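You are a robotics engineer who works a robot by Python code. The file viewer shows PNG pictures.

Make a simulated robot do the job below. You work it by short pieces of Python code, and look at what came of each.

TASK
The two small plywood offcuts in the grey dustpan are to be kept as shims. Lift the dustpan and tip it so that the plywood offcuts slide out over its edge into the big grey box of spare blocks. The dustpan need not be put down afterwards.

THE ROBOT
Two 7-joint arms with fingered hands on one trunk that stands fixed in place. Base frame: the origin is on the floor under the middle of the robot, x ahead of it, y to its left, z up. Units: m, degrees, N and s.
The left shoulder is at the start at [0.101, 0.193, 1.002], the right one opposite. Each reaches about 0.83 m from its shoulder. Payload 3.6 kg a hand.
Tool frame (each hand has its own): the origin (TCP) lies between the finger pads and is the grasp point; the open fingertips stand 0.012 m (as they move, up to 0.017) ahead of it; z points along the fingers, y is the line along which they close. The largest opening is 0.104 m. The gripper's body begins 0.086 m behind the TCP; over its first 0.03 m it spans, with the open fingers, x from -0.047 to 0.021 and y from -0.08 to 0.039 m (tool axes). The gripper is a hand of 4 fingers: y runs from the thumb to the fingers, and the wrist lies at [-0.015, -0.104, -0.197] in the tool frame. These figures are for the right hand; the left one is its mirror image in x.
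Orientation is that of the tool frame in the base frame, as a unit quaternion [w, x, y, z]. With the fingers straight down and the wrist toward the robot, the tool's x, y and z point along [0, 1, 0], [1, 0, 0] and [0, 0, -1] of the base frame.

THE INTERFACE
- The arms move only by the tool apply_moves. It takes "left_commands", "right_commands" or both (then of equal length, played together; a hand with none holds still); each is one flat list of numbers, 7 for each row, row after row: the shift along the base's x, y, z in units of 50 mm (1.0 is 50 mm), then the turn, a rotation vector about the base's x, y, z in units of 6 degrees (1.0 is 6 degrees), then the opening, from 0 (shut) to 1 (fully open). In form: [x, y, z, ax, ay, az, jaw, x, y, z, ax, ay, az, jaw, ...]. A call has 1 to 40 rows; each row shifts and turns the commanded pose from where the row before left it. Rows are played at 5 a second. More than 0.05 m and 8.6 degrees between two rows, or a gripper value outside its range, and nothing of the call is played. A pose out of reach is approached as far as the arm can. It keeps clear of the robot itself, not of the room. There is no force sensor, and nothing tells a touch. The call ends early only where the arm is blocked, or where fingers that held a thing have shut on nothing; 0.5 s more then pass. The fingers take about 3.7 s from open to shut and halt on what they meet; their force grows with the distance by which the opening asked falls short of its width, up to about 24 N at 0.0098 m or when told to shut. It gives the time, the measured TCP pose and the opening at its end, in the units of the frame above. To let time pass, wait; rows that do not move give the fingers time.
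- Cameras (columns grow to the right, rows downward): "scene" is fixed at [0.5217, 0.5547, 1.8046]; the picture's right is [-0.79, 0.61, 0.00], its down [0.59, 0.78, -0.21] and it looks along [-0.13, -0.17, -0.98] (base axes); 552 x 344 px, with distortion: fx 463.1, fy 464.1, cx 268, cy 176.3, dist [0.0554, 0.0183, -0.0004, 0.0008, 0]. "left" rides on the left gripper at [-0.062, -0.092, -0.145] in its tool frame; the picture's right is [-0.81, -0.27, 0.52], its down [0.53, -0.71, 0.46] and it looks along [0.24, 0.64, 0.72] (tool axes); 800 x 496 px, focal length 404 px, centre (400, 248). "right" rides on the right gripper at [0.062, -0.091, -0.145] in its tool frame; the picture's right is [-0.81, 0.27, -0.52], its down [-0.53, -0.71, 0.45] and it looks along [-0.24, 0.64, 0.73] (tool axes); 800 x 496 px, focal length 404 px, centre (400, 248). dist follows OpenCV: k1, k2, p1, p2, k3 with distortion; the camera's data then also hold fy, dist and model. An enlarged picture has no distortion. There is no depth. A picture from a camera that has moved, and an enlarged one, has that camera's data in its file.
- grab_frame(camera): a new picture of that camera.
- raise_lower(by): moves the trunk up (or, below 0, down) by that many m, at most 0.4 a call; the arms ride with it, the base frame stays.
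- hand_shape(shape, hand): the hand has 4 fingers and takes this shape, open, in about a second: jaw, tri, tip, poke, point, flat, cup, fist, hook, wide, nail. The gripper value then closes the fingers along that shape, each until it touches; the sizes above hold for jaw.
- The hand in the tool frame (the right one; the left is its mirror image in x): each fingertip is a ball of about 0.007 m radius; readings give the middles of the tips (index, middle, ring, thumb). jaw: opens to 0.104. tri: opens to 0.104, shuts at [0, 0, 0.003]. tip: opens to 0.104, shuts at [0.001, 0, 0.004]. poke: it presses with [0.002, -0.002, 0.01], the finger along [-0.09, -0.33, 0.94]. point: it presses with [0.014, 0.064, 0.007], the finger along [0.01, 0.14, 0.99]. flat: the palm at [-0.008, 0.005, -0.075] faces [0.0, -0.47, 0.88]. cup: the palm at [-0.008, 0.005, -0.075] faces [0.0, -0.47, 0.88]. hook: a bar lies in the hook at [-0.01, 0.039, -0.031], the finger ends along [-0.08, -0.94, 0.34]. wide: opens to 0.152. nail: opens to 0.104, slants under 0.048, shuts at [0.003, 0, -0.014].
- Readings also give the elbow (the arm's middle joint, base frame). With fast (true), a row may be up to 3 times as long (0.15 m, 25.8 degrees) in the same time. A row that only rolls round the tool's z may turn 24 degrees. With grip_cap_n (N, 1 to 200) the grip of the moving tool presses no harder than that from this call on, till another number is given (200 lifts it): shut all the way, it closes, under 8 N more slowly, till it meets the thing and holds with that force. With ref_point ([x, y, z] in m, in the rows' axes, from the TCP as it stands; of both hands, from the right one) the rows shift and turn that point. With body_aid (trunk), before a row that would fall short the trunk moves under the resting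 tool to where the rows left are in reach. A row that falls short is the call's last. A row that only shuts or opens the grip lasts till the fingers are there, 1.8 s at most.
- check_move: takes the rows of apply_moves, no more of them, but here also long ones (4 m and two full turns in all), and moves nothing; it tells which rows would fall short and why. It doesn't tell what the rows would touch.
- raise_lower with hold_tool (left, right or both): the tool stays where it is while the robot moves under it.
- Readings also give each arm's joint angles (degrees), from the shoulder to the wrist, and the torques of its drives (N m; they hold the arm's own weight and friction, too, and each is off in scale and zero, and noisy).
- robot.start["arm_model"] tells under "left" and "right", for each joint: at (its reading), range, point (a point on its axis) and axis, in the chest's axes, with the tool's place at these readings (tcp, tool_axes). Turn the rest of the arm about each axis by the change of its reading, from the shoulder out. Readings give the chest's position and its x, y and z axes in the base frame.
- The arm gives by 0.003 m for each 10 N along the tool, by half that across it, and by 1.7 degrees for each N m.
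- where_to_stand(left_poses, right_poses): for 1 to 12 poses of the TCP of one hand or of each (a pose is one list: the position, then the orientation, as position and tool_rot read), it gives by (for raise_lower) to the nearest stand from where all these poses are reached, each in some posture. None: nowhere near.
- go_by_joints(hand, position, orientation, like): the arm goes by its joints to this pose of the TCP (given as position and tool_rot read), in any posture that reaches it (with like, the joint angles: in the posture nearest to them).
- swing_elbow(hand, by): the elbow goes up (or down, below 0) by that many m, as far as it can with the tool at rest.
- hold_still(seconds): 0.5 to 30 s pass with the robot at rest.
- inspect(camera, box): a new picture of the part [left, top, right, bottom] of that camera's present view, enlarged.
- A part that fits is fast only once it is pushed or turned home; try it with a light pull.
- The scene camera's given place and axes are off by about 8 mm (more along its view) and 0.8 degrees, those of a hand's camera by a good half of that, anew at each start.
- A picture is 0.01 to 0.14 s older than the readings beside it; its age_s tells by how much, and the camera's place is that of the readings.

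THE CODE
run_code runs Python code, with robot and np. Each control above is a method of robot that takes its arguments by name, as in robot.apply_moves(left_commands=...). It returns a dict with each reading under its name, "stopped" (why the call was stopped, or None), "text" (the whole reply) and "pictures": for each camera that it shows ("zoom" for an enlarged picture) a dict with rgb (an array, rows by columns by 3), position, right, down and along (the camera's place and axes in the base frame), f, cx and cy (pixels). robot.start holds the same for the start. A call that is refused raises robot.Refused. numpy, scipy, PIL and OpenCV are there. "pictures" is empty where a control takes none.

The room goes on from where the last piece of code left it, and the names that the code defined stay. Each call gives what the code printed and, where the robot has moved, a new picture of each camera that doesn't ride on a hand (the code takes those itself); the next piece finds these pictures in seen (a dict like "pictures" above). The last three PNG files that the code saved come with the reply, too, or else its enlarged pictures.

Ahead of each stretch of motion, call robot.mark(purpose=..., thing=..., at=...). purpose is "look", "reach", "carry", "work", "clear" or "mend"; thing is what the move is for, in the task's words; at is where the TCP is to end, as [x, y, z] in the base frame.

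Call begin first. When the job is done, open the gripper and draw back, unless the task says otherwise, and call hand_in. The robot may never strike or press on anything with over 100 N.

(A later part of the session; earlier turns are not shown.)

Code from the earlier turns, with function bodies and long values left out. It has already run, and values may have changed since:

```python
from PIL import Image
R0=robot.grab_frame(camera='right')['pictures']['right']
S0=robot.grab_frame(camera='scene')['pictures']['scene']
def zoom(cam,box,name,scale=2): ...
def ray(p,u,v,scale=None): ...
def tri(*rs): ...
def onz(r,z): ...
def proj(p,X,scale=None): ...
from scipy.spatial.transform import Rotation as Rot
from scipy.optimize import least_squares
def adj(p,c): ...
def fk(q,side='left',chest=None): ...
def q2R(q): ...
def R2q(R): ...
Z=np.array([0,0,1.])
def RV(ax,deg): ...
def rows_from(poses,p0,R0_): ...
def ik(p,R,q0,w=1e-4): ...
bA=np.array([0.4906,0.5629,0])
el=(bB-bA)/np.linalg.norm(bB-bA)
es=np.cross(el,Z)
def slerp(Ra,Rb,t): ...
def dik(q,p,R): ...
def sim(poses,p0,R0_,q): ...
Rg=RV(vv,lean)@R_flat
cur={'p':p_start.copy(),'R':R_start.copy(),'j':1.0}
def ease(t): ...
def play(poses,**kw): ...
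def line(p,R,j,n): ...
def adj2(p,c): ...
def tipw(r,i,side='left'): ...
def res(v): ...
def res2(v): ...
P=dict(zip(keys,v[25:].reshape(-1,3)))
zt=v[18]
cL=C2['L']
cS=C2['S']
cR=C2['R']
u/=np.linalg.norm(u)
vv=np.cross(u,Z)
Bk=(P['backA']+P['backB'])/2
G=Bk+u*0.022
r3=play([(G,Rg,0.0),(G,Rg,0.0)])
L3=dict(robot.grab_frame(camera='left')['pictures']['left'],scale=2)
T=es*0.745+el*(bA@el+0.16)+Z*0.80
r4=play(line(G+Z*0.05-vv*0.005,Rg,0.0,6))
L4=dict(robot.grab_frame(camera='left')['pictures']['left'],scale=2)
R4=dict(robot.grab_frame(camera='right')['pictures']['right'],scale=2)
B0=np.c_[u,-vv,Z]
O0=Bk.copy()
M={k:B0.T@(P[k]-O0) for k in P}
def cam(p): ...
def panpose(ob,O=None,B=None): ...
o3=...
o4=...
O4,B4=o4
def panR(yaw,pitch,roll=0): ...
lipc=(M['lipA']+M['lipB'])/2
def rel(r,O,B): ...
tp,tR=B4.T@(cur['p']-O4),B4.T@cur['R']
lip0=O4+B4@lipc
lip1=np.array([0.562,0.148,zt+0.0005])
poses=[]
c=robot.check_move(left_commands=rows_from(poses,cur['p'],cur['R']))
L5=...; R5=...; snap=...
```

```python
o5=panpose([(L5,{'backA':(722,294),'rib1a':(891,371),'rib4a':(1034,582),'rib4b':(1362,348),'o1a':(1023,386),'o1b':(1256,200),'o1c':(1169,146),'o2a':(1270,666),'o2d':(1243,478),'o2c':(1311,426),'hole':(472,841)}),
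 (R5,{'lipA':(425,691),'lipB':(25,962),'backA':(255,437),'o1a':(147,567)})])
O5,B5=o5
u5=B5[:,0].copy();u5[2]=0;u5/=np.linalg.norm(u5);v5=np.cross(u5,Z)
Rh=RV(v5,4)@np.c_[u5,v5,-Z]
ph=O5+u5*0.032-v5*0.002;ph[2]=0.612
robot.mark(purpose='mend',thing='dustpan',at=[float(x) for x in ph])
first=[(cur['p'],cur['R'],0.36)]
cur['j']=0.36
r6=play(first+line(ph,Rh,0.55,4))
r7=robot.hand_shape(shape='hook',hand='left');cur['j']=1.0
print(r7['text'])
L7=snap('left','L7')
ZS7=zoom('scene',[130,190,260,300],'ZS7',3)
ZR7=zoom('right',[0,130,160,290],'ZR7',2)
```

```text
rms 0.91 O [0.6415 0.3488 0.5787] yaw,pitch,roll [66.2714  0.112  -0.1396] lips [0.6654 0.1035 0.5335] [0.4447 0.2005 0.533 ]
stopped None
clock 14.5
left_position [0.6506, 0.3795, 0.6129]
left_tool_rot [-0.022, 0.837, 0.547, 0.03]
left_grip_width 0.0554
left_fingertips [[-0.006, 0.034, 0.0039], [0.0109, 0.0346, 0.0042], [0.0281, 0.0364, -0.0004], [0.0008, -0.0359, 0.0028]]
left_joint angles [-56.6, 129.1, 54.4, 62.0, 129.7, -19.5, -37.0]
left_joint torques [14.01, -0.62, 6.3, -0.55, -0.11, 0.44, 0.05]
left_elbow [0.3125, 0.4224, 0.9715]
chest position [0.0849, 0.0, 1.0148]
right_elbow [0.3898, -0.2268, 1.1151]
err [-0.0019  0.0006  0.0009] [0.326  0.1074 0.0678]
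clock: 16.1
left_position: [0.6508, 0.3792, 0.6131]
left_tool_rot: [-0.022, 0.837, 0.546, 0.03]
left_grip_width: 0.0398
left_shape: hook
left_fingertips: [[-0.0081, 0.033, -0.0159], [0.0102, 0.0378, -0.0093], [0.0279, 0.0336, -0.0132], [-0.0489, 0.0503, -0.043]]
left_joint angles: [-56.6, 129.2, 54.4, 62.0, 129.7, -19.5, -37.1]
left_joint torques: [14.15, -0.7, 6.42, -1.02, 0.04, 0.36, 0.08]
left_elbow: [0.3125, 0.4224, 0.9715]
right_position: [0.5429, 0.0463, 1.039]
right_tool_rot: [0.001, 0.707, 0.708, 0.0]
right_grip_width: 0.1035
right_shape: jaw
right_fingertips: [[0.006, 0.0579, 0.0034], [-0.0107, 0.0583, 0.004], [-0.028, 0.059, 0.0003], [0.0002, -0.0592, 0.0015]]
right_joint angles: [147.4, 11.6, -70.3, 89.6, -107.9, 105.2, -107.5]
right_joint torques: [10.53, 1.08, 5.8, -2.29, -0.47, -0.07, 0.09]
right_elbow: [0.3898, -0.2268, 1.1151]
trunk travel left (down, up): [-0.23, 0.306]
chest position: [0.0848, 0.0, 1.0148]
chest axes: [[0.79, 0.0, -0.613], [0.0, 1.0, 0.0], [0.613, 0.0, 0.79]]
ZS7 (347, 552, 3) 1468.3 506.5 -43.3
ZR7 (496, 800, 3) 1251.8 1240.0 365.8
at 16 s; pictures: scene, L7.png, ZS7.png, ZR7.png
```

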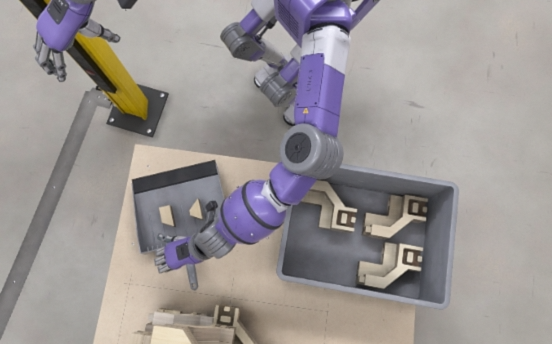

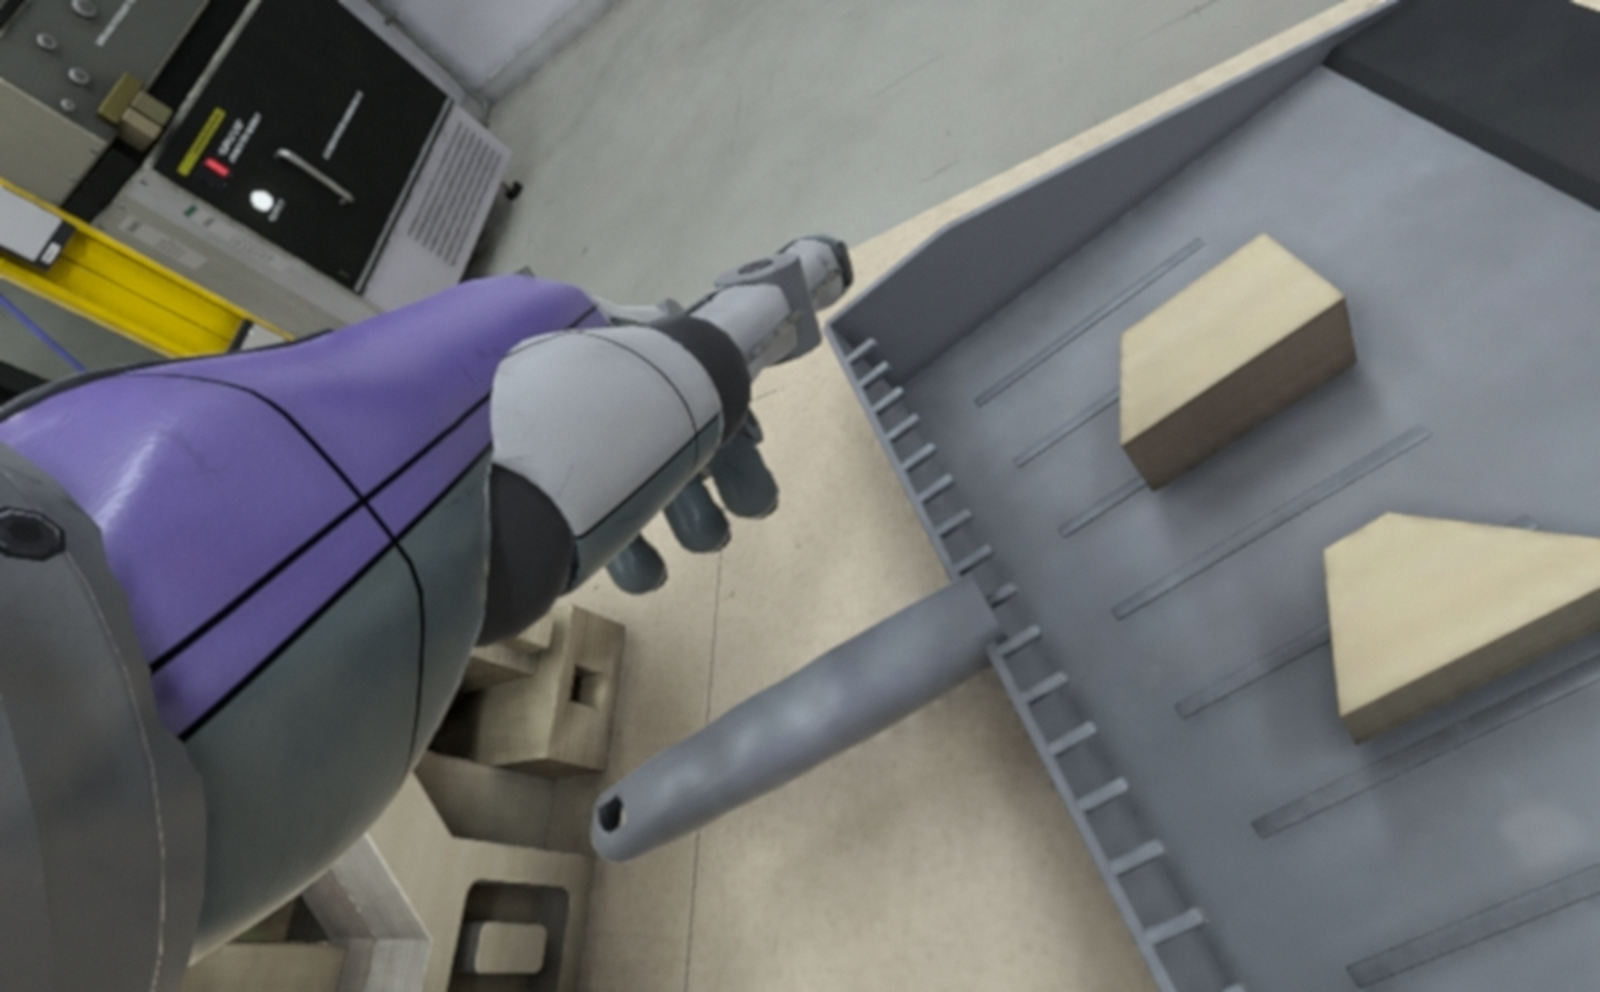

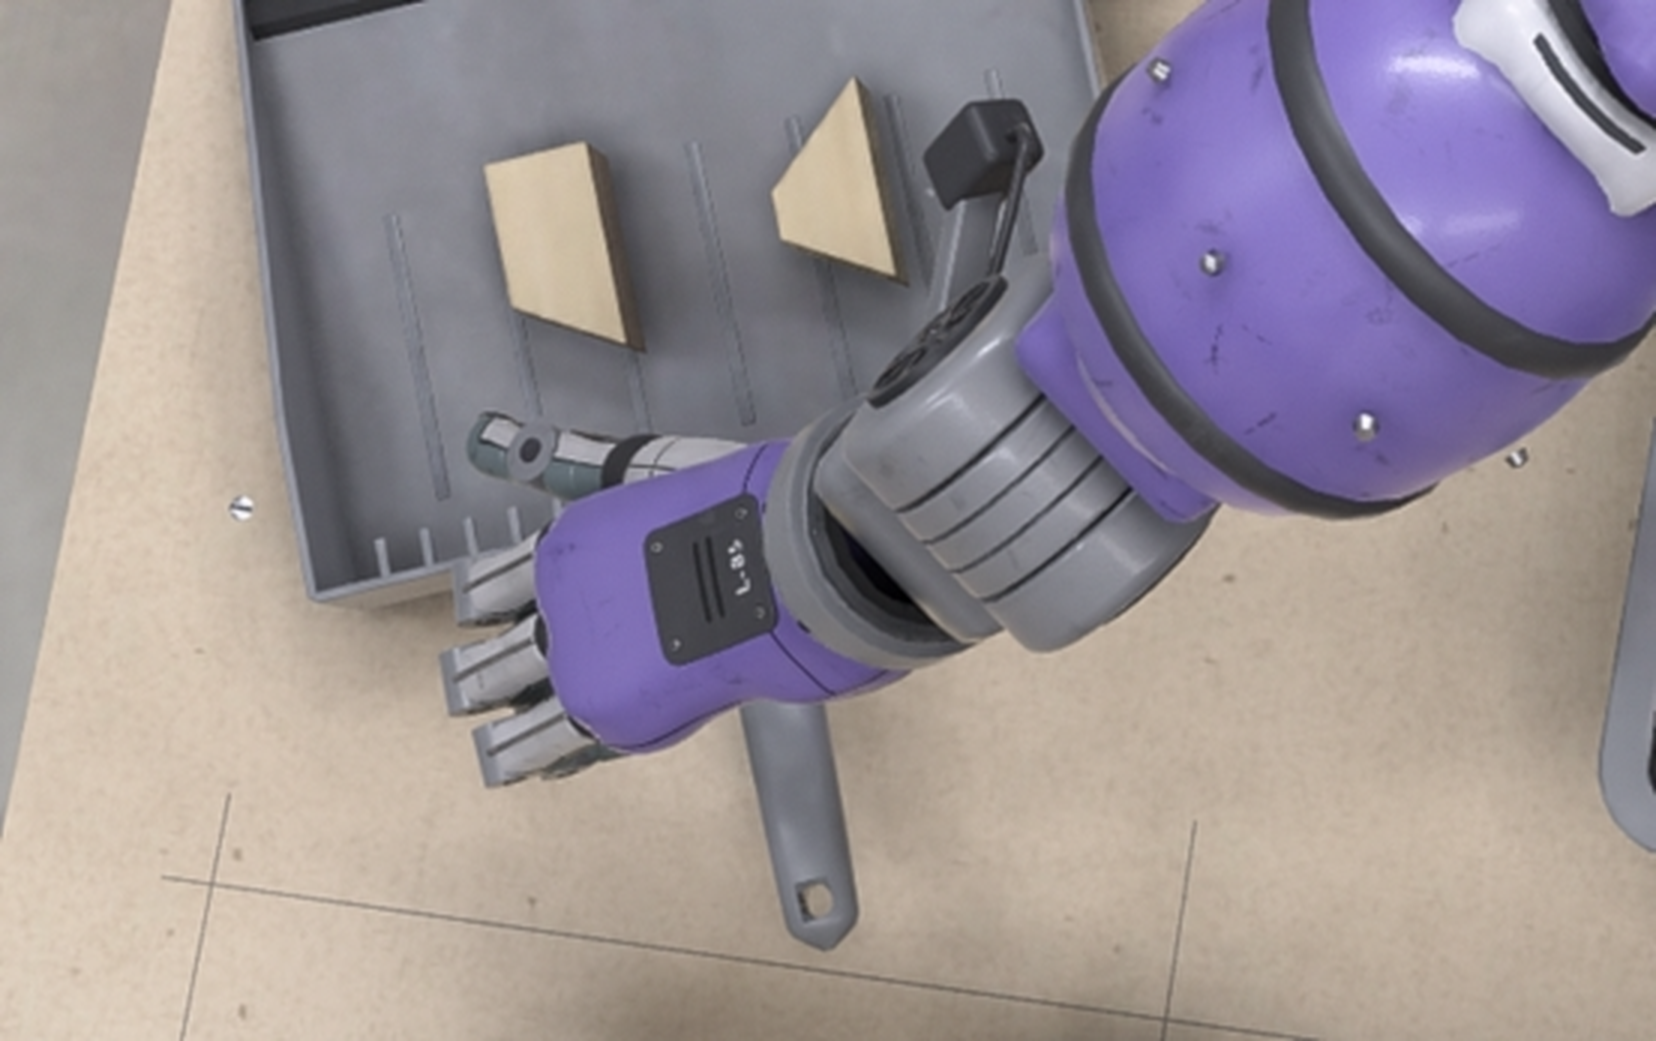

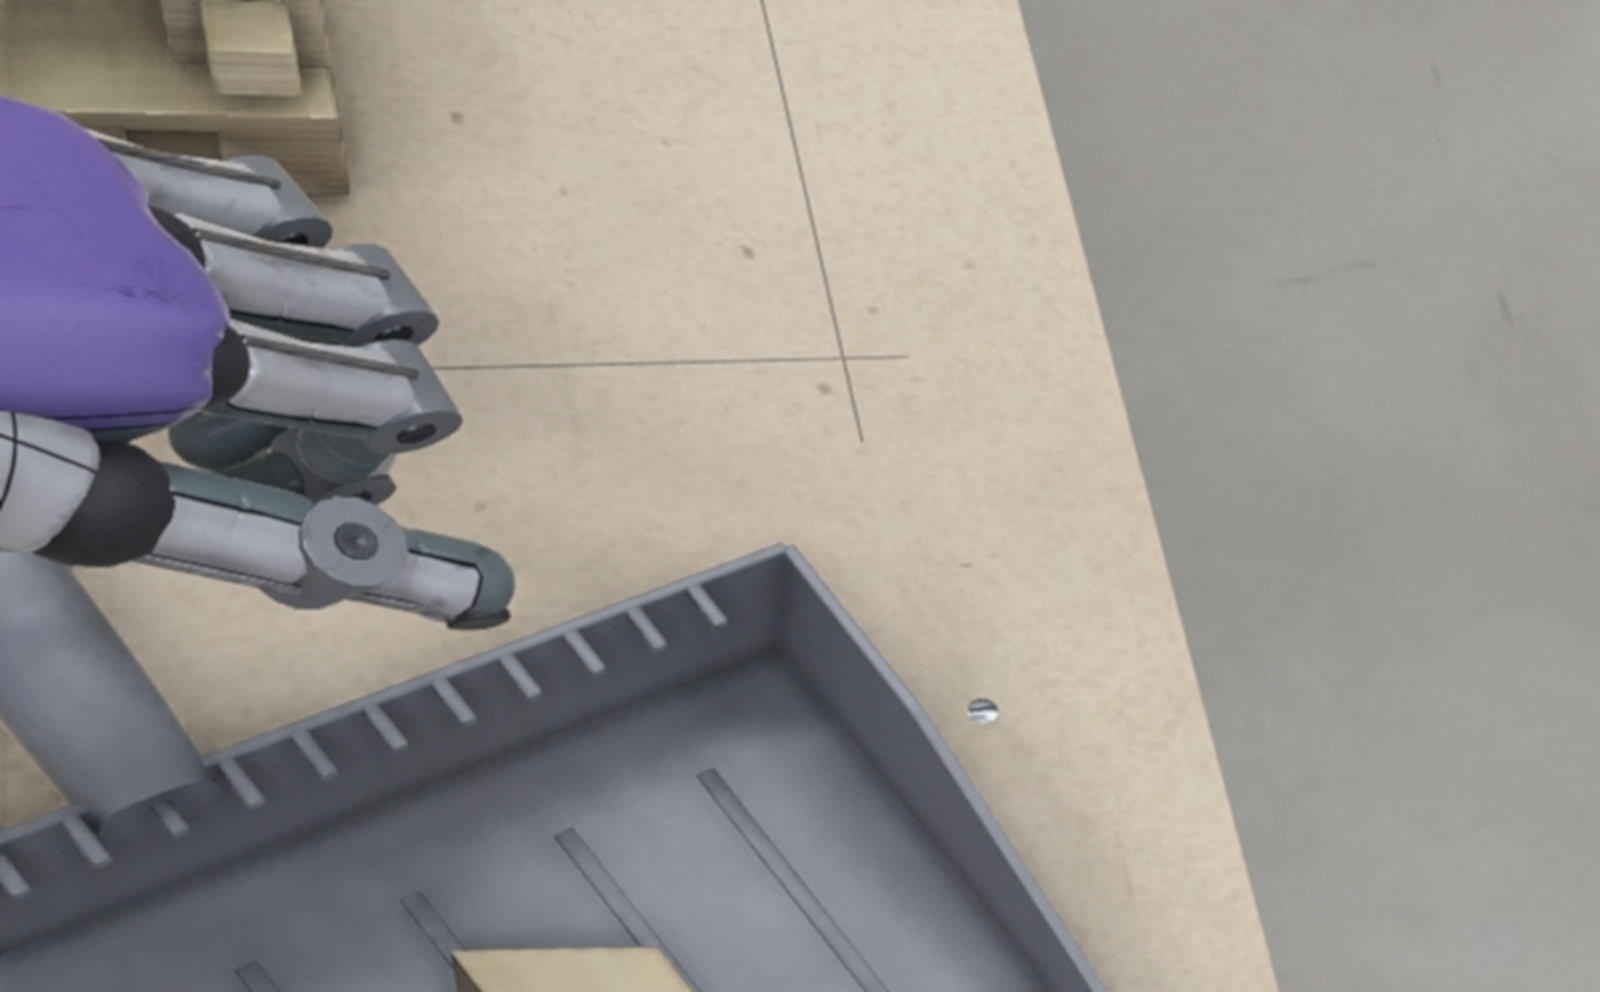

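```python
o7=panpose([(L7,{'backA':(826,322),'rib1a':(977,402),'rib4a':(1115,613),'rib4b':(1427,430),'o1a':(1122,444),'o1b':(1344,296),'o1c':(1264,234),'o2a':(1342,716),'o2d':(1325,550),'o2c':(1388,514),'hole':(611,812)}),
 (ZR7,{'backA':(788,545)}),(ZS7,{'backA':(310,600),'hole':(814,901),'o1a':(627,345),'o2b':(855,77)})])
O7,B7=o7
pt,Rt=np.array(r7['left_position']),q2R(r7['left_tool_rot'])
def tl(*ob):
    X,e=tri(*[ray(cam(p),*q) for p,q in ob]);x=Rt.T@(X-pt);return x,e,round(float((x-np.array([0,.005,-.075]))@np.array([0,-.47,.88])),4)
print('thumb tip',tl((ZR7,(478,582)),(ZS7,(494,443)),(L7,(820,265))))
print('thumb IP cap',tl((ZR7,(356,540)),(ZS7,(531,450)),(L7,(755,266))))
print('thumb MCP',tl((ZR7,(110,505)),(ZS7,(640,472)),(L7,(688,380))))
print('index PIP',tl((ZR7,(410,385)),(ZS7,(472,592))))
print('mid PIP',tl((ZR7,(385,288)),(ZS7,(460,682))))
print('ring PIP',tl((ZR7,(278,198)),(ZS7,(495,755))))
print('index knuckle',tl((ZR7,(205,362)),(ZS7,(560,550))))
ZL7=zoom('left',[220,100,440,330],'ZL7',2)
```

```text
rms 0.62 O [0.6414 0.3486 0.579 ] yaw,pitch,roll [66.5272 -0.4287 -0.6879] lips [0.667  0.1036 0.5329] [0.4459 0.1996 0.5301]
thumb tip (array([-0.0496,  0.0516, -0.043 ]), [0.0005, 0.0012, 0.0009], 0.0062)
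thumb IP cap (array([-0.0418,  0.0375, -0.0611]), [0.0012, 0.0011, 0.0008], -0.003)
thumb MCP (array([-0.027 ,  0.0094, -0.0704]), [0.0008, 0.0004, 0.0005], 0.002)
index PIP (array([-0.0106,  0.0617, -0.0477]), [0.0002, 0.0002], -0.0027)
mid PIP (array([ 0.0111,  0.0691, -0.0451]), [0.0004, 0.0004], -0.0038)
ring PIP (array([ 0.0321,  0.0625, -0.0488]), [0.0004, 0.0004], -0.004)
index knuckle (array([-0.0107,  0.0315, -0.0764]), [0.0003, 0.0003], -0.0137)
ZL7 (496, 800, 3) 870.8 551.0 319.2
at 16 s; pictures: ZL7.png
```

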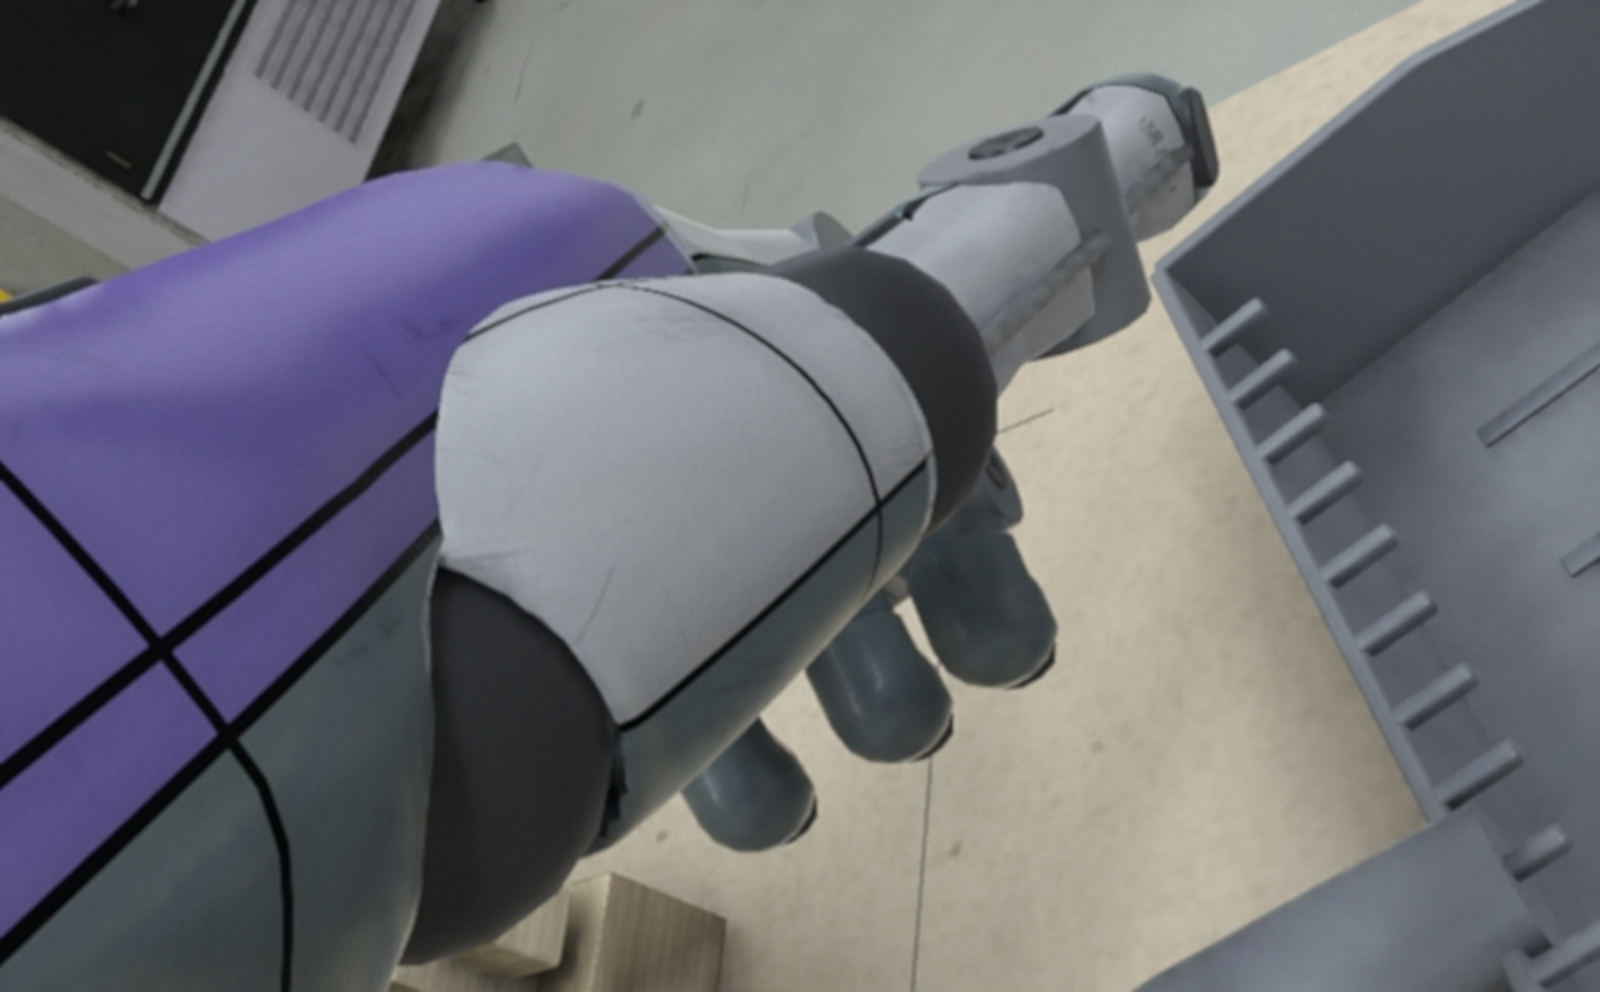

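```python
from scipy.interpolate import CubicSpline, PchipInterpolator
u7=B7[:,0].copy();u7[2]=0;u7/=np.linalg.norm(u7);v7=np.cross(u7,Z)
Hc=O7+u7*0.029;Hc[2]=0.5745
Rk=RV(v7,1)@np.c_[u7,v7,-Z]
path=[(0.002,0.033),(0.003,0.019),(0.004,0.001),(0.005,-0.016),(0.009,-0.029),(0.017,-0.036),(0.026,-0.0375),(0.032,-0.037),(0.034,-0.037)]
poses=[(Hc-v7*y+Z*z,slerp(cur['R'],Rk,min(1,(i+1)/5)),1.0) for i,(y,z) in enumerate(path)]
c=robot.check_move(left_commands=rows_from(poses,cur['p'],cur['R']));print(c['text'])
if 'every row is in reach' in c['text']:
    robot.mark(purpose='reach',thing='dustpan',at=[float(x) for x in poses[-1][0]])
    r8=play(poses)
    L8=snap('left','L8')
    ZS8=zoom('scene',[140,205,250,300],'ZS8',3)
    ZR8=zoom('right',[0,170,130,300],'ZR8',2)
```

```text
left hand would fall short: row 6 (row 6: joint 1, 5 at its end (1 is at the shoulder); short by 0.011 m and 0.0 degrees; another posture of the arm reaches the last pose; with body_aid the robot looks for a place from which the rows are in reach)
left fingertips at the last pose, as now bent (base frame): [[0.648, 0.367, 0.554], [0.66, 0.382, 0.547], [0.663, 0.4, 0.553], [0.647, 0.322, 0.58]]
at 16 s; pictures: scene
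```

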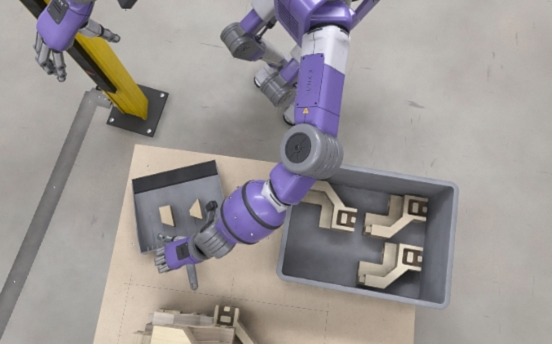

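```python
def hookpath(lean,rho,yaw=0):
    Rk=RV(Z,yaw)@RV(v7,lean)@RV(u7,-rho)@np.c_[u7,v7,-Z]
    out=[]
    for i,(y,z) in enumerate(path):
        R=slerp(cur['R'],Rk,min(1,(i+1)/5))
        d=-R[:,1]*y-R[:,2]*z;d-=u7*(d@u7)
        out.append((Hc+d,R,1.0))
    return out
for lean,rho in[(3,0),(5,0),(7,0),(1,5),(3,5),(5,5),(1,10),(3,10),(1,-5),(3,-5),(3,-10)]:
    ps=hookpath(lean,rho)
    c=robot.check_move(left_commands=rows_from(ps,cur['p'],cur['R']))
    q=np.array(r7['left_joint angles']);mx=0
    for p,R,j in ps:q,e=ik(p,R,q);mx=max(mx,q[4])
    print(lean,rho,ps[-1][1][2,1].round(2),c['text'].split('\n')[0][:120],q.round(),round(mx),fk(q)[2][3])
```

```text
3 0 -0.0 every row is in reach [-66. 132.  51.  55. 164. -15. -69.] 164 [0.3149 0.4086 0.9298]
5 0 -0.0 every row is in reach [-65. 132.  51.  57. 160. -12. -66.] 161 [0.314  0.4104 0.9325]
7 0 -0.0 every row is in reach [-65. 131.  51.  60. 149.  -9. -57.] 150 [0.312  0.4128 0.9339]
1 5 0.09 left hand would fall short: row 5, 6 (row 5: joint 1, 5 at its end (1 is at the shoulder); short by 0.015 m and 1.0 degr [-66. 132.  51.  57. 164. -12. -68.] 164 [0.3129 0.4107 0.9304]
3 5 0.09 left hand would fall short: row 5, 6 (row 5: joint 1, 5 at its end (1 is at the shoulder); short by 0.012 m and 1.0 degr [-66. 131.  52.  58. 164. -10. -70.] 164 [0.3115 0.4122 0.9307]
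5 5 0.09 left hand would fall short: row 5, 6 (row 5: joint 1, 5 at its end (1 is at the shoulder); short by 0.008 m and 1.0 degr [-66. 131.  52.  60. 164.  -8. -71.] 164 [0.3101 0.4137 0.9311]
1 10 0.17 left hand would fall short: row 4, 5, 6 (row 4: joint 1, 5 at its end (1 is at the shoulder); short by 0.013 m and 2.0 d [-66. 131.  52.  60. 164.  -7. -68.] 164 [0.3113 0.4125 0.9308]
3 10 0.17 left hand would fall short: row 4, 5, 6 (row 4: joint 1, 5 at its end (1 is at the shoulder); short by 0.01 m and 1.0 de [-66. 131.  52.  61. 164.  -5. -70.] 164 [0.3104 0.4134 0.931 ]
1 -5 -0.09 every row is in reach [-64. 135.  48.  51. 158. -21. -59.] 159 [0.3259 0.3983 0.9332]
3 -5 -0.09 every row is in reach [-64. 134.  50.  54. 148. -19. -52.] 149 [0.3224 0.4025 0.9346]
3 -10 -0.17 every row is in reach [-64. 135.  51.  52. 137. -24. -41.] 138 [0.3295 0.3953 0.9363]
at 16 s; pictures: scene
```

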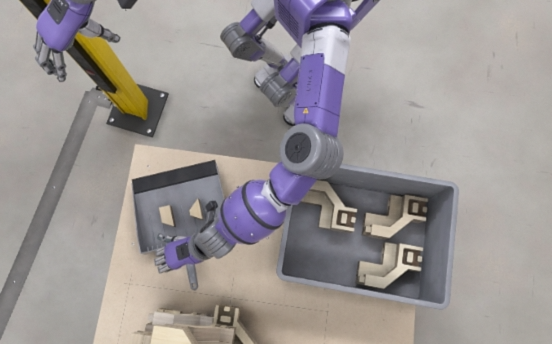

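```python
Hc=O7+u7*0.030;Hc[2]=0.5745
path=[(0.002,0.033),(0.003,0.019),(0.004,0.001),(0.005,-0.016),(0.009,-0.029),(0.017,-0.035),(0.025,-0.036),(0.030,-0.0355)]
poses=hookpath(3,-2)
c=robot.check_move(left_commands=rows_from(poses,cur['p'],cur['R']));print(c['text'])
if 'every row is in reach' in c['text']:
    robot.mark(purpose='reach',thing='dustpan',at=[float(x) for x in poses[-1][0]])
    r8=play(poses)
    L8=snap('left','L8')
    ZS8=zoom('scene',[140,205,250,300],'ZS8',3)
    ZR8=zoom('right',[0,170,130,300],'ZR8',2)
```

```text
every row is in reach
left fingertips at the last pose, as now bent (base frame): [[0.651, 0.366, 0.555], [0.663, 0.381, 0.549], [0.666, 0.399, 0.555], [0.651, 0.32, 0.579]]
stopped None
clock 18.2
left_position [0.6242, 0.3886, 0.5402]
left_tool_rot [-0.03, 0.834, 0.551, 0.013]
left_grip_width 0.0401
left_fingertips [[-0.0081, 0.033, -0.0159], [0.0106, 0.0372, -0.0099], [0.0281, 0.0319, -0.014], [-0.0487, 0.0495, -0.0425]]
left_joint angles [-66.8, 132.4, 54.2, 54.2, 150.6, -16.9, -57.0]
left_joint torques [13.77, -2.22, 5.35, -1.36, 0.19, 0.11, 0.04]
left_elbow [0.3183, 0.4074, 0.933]
chest position [0.0856, 0.0, 1.0147]
right_elbow [0.3904, -0.2292, 1.1175]
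err [-0.0005  0.      0.0001] [ 0.1457 -0.0092  0.3225]
ZS8 (347, 552, 3) 1700.6 542.9 -105.0
ZR8 (496, 800, 3) 1540.6 1526.2 297.6
at 18 s; pictures: scene, L8.png, ZS8.png, ZR8.png
```

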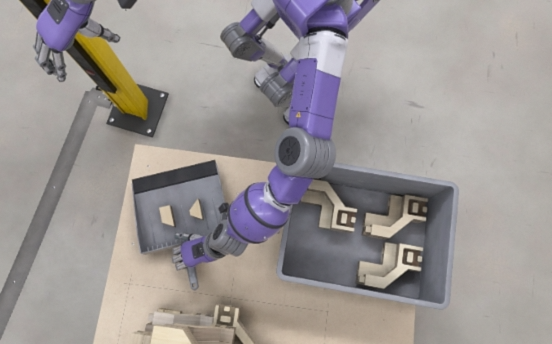

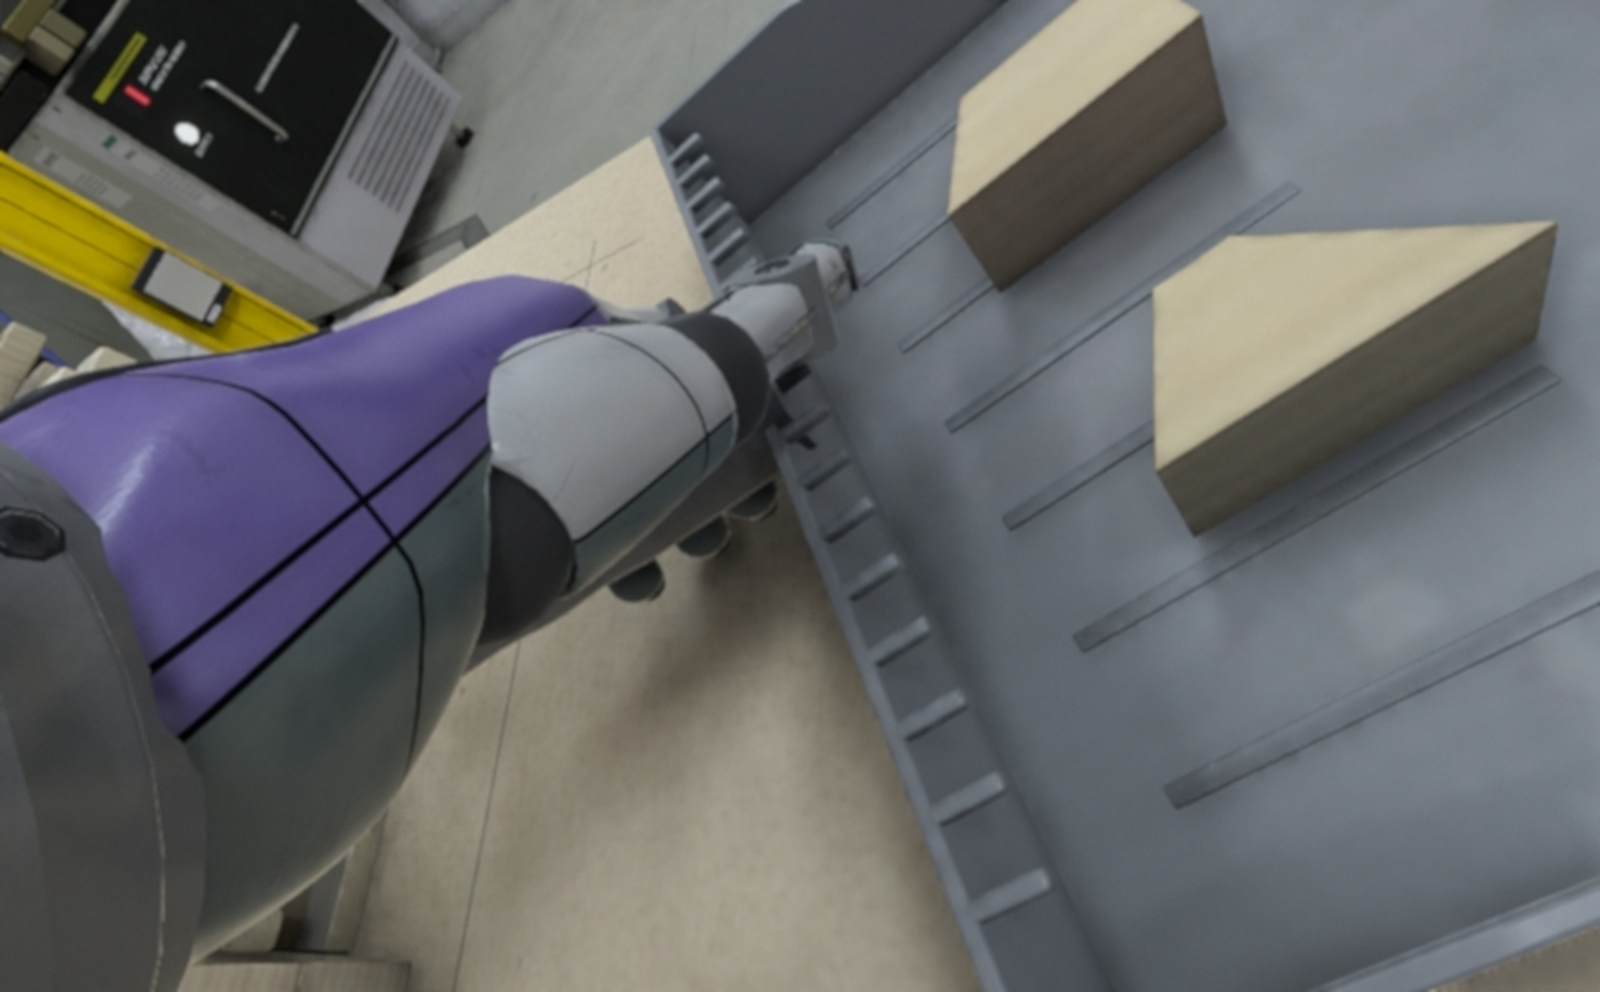

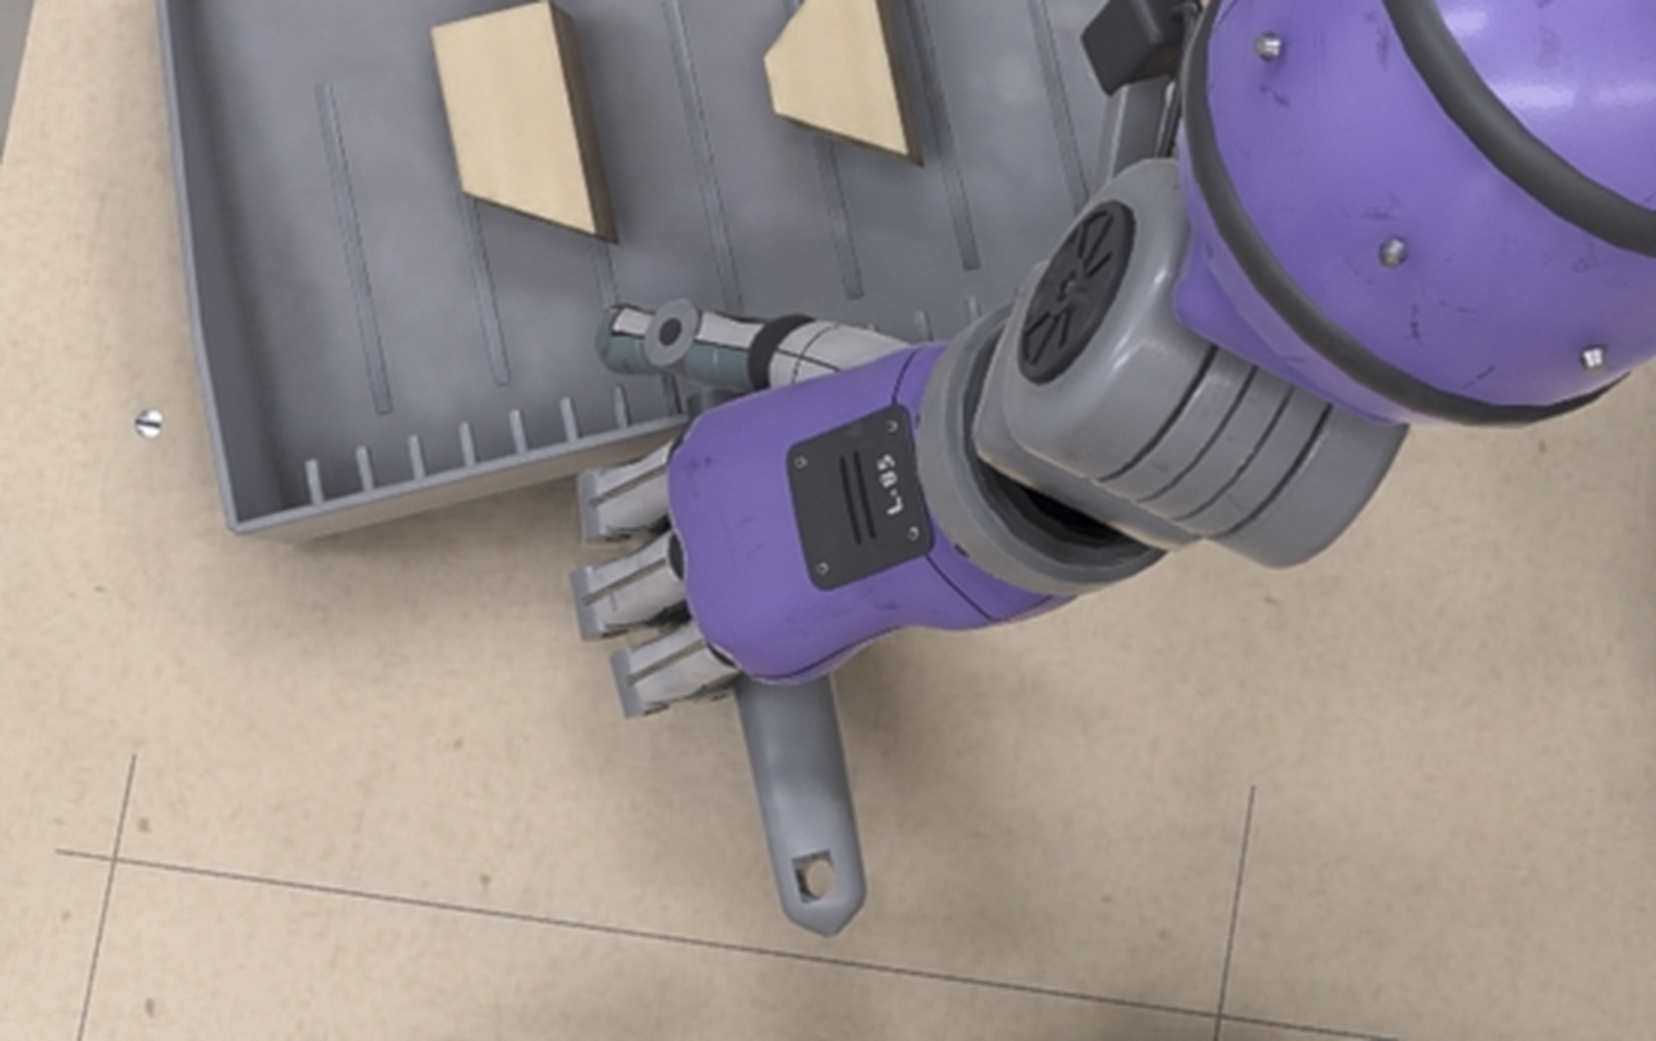

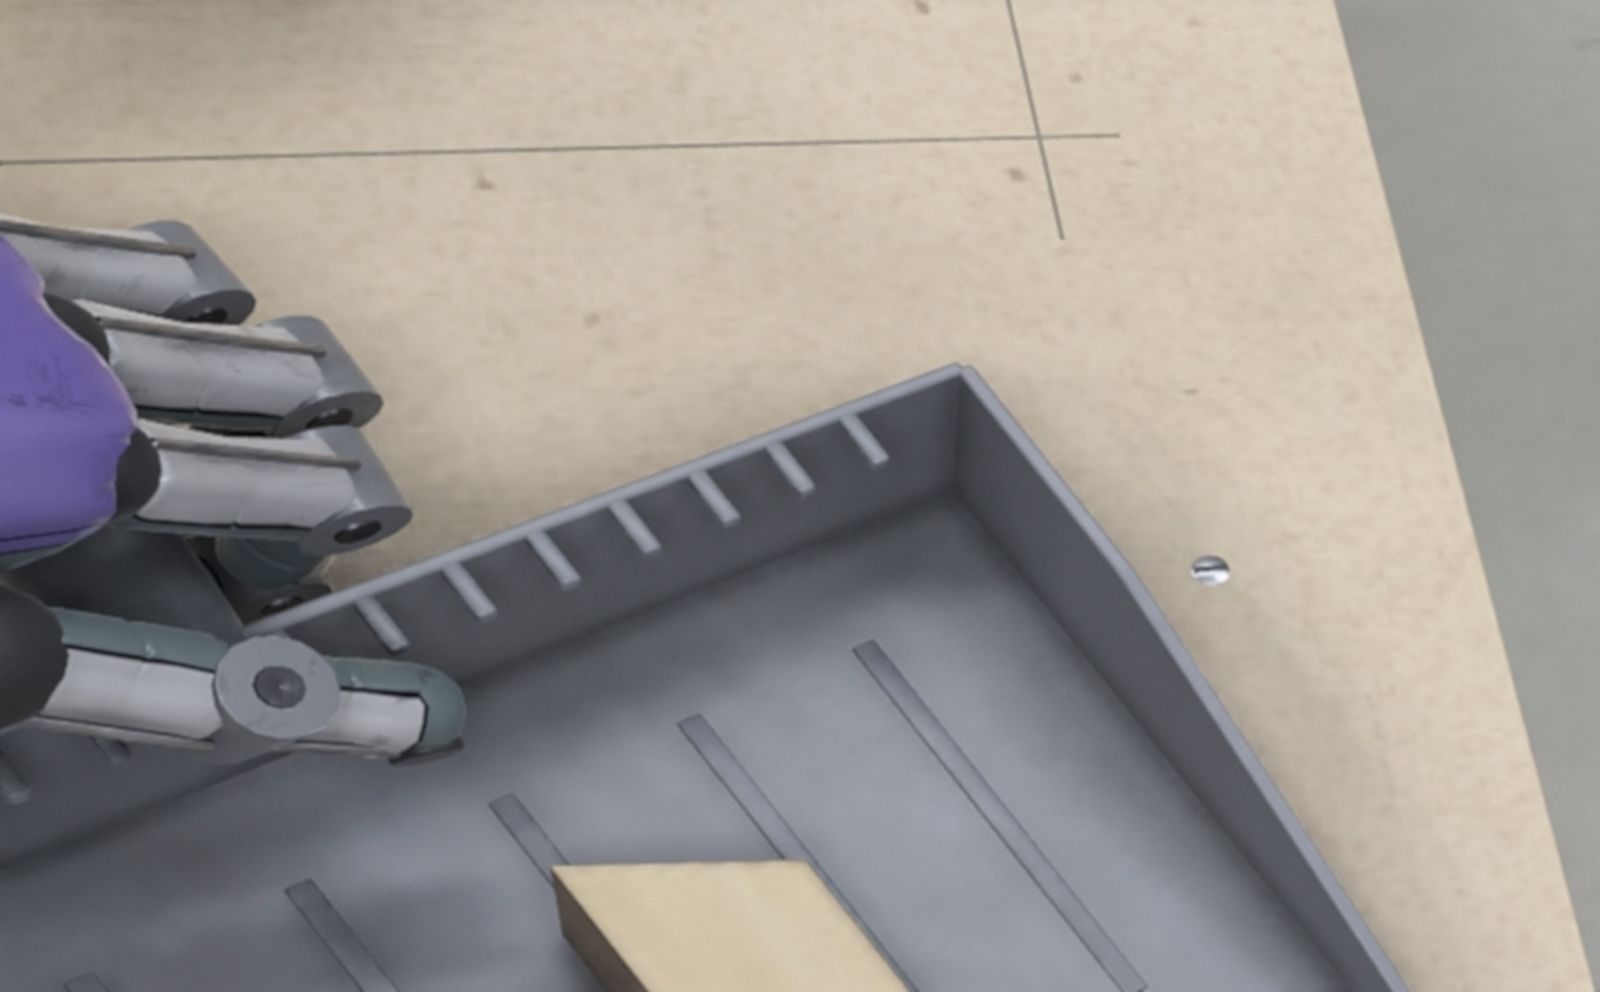

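```python
pg=cur['p']-v7*0.005
r9=play([(pg,cur['R'],0.9),(pg,cur['R'],0.6)])
tips=np.array(r9['left_fingertips'])
if tips[:3,1].max()<0.033:
    r9=play([(pg,cur['R'],0.0),(pg,cur['R'],0.0)])
L9=snap('left','L9')
ZS9=zoom('scene',[120,150,260,300],'ZS9',3)
ZR9=zoom('right',[0,170,130,300],'ZR9',2)
```

```text
stopped None
clock 19.3
left_position [0.62, 0.39, 0.5402]
left_tool_rot [-0.03, 0.834, 0.55, 0.012]
left_grip_width 0.0262
left_fingertips [[-0.0078, 0.0174, -0.0264], [0.01, 0.0189, -0.023], [0.0265, 0.0142, -0.0267], [-0.0426, 0.0502, -0.0431]]
left_joint angles [-66.6, 131.5, 54.1, 55.4, 150.3, -16.4, -57.1]
left_joint torques [13.91, -3.22, 6.13, -1.8, 0.13, 0.27, 0.06]
left_elbow [0.3151, 0.4112, 0.9313]
chest position [0.0858, 0.0, 1.0146]
right_elbow [0.3904, -0.2292, 1.1175]
err [-0.0001 -0.0006  0.0001] [0.0843 0.0899 0.2302]
stopped None
clock 20.2
left_position [0.6199, 0.3901, 0.5403]
left_tool_rot [-0.028, 0.835, 0.549, 0.012]
left_grip_width 0.0201
left_fingertips [[-0.0084, 0.0122, -0.0311], [0.0097, 0.0108, -0.0316], [0.0264, 0.0079, -0.0331], [-0.0489, 0.0485, -0.0422]]
left_joint angles [-66.7, 131.5, 54.3, 55.3, 150.4, -16.5, -57.2]
left_joint torques [14.46, -2.69, 5.26, -1.77, 0.02, 0.23, 0.09]
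left_elbow [0.3163, 0.4125, 0.9306]
chest position [0.0857, 0.0, 1.0146]
right_elbow [0.3904, -0.2292, 1.1175]
err [-0.0002 -0.0005  0.0002] [-0.1091 -0.0311  0.0687]
ZS9 (347, 552, 3) 1076.1 456.3 60.8
ZR9 (496, 800, 3) 1540.6 1526.2 297.6
at 20 s; pictures: scene, L9.png, ZS9.png, ZR9.png
```

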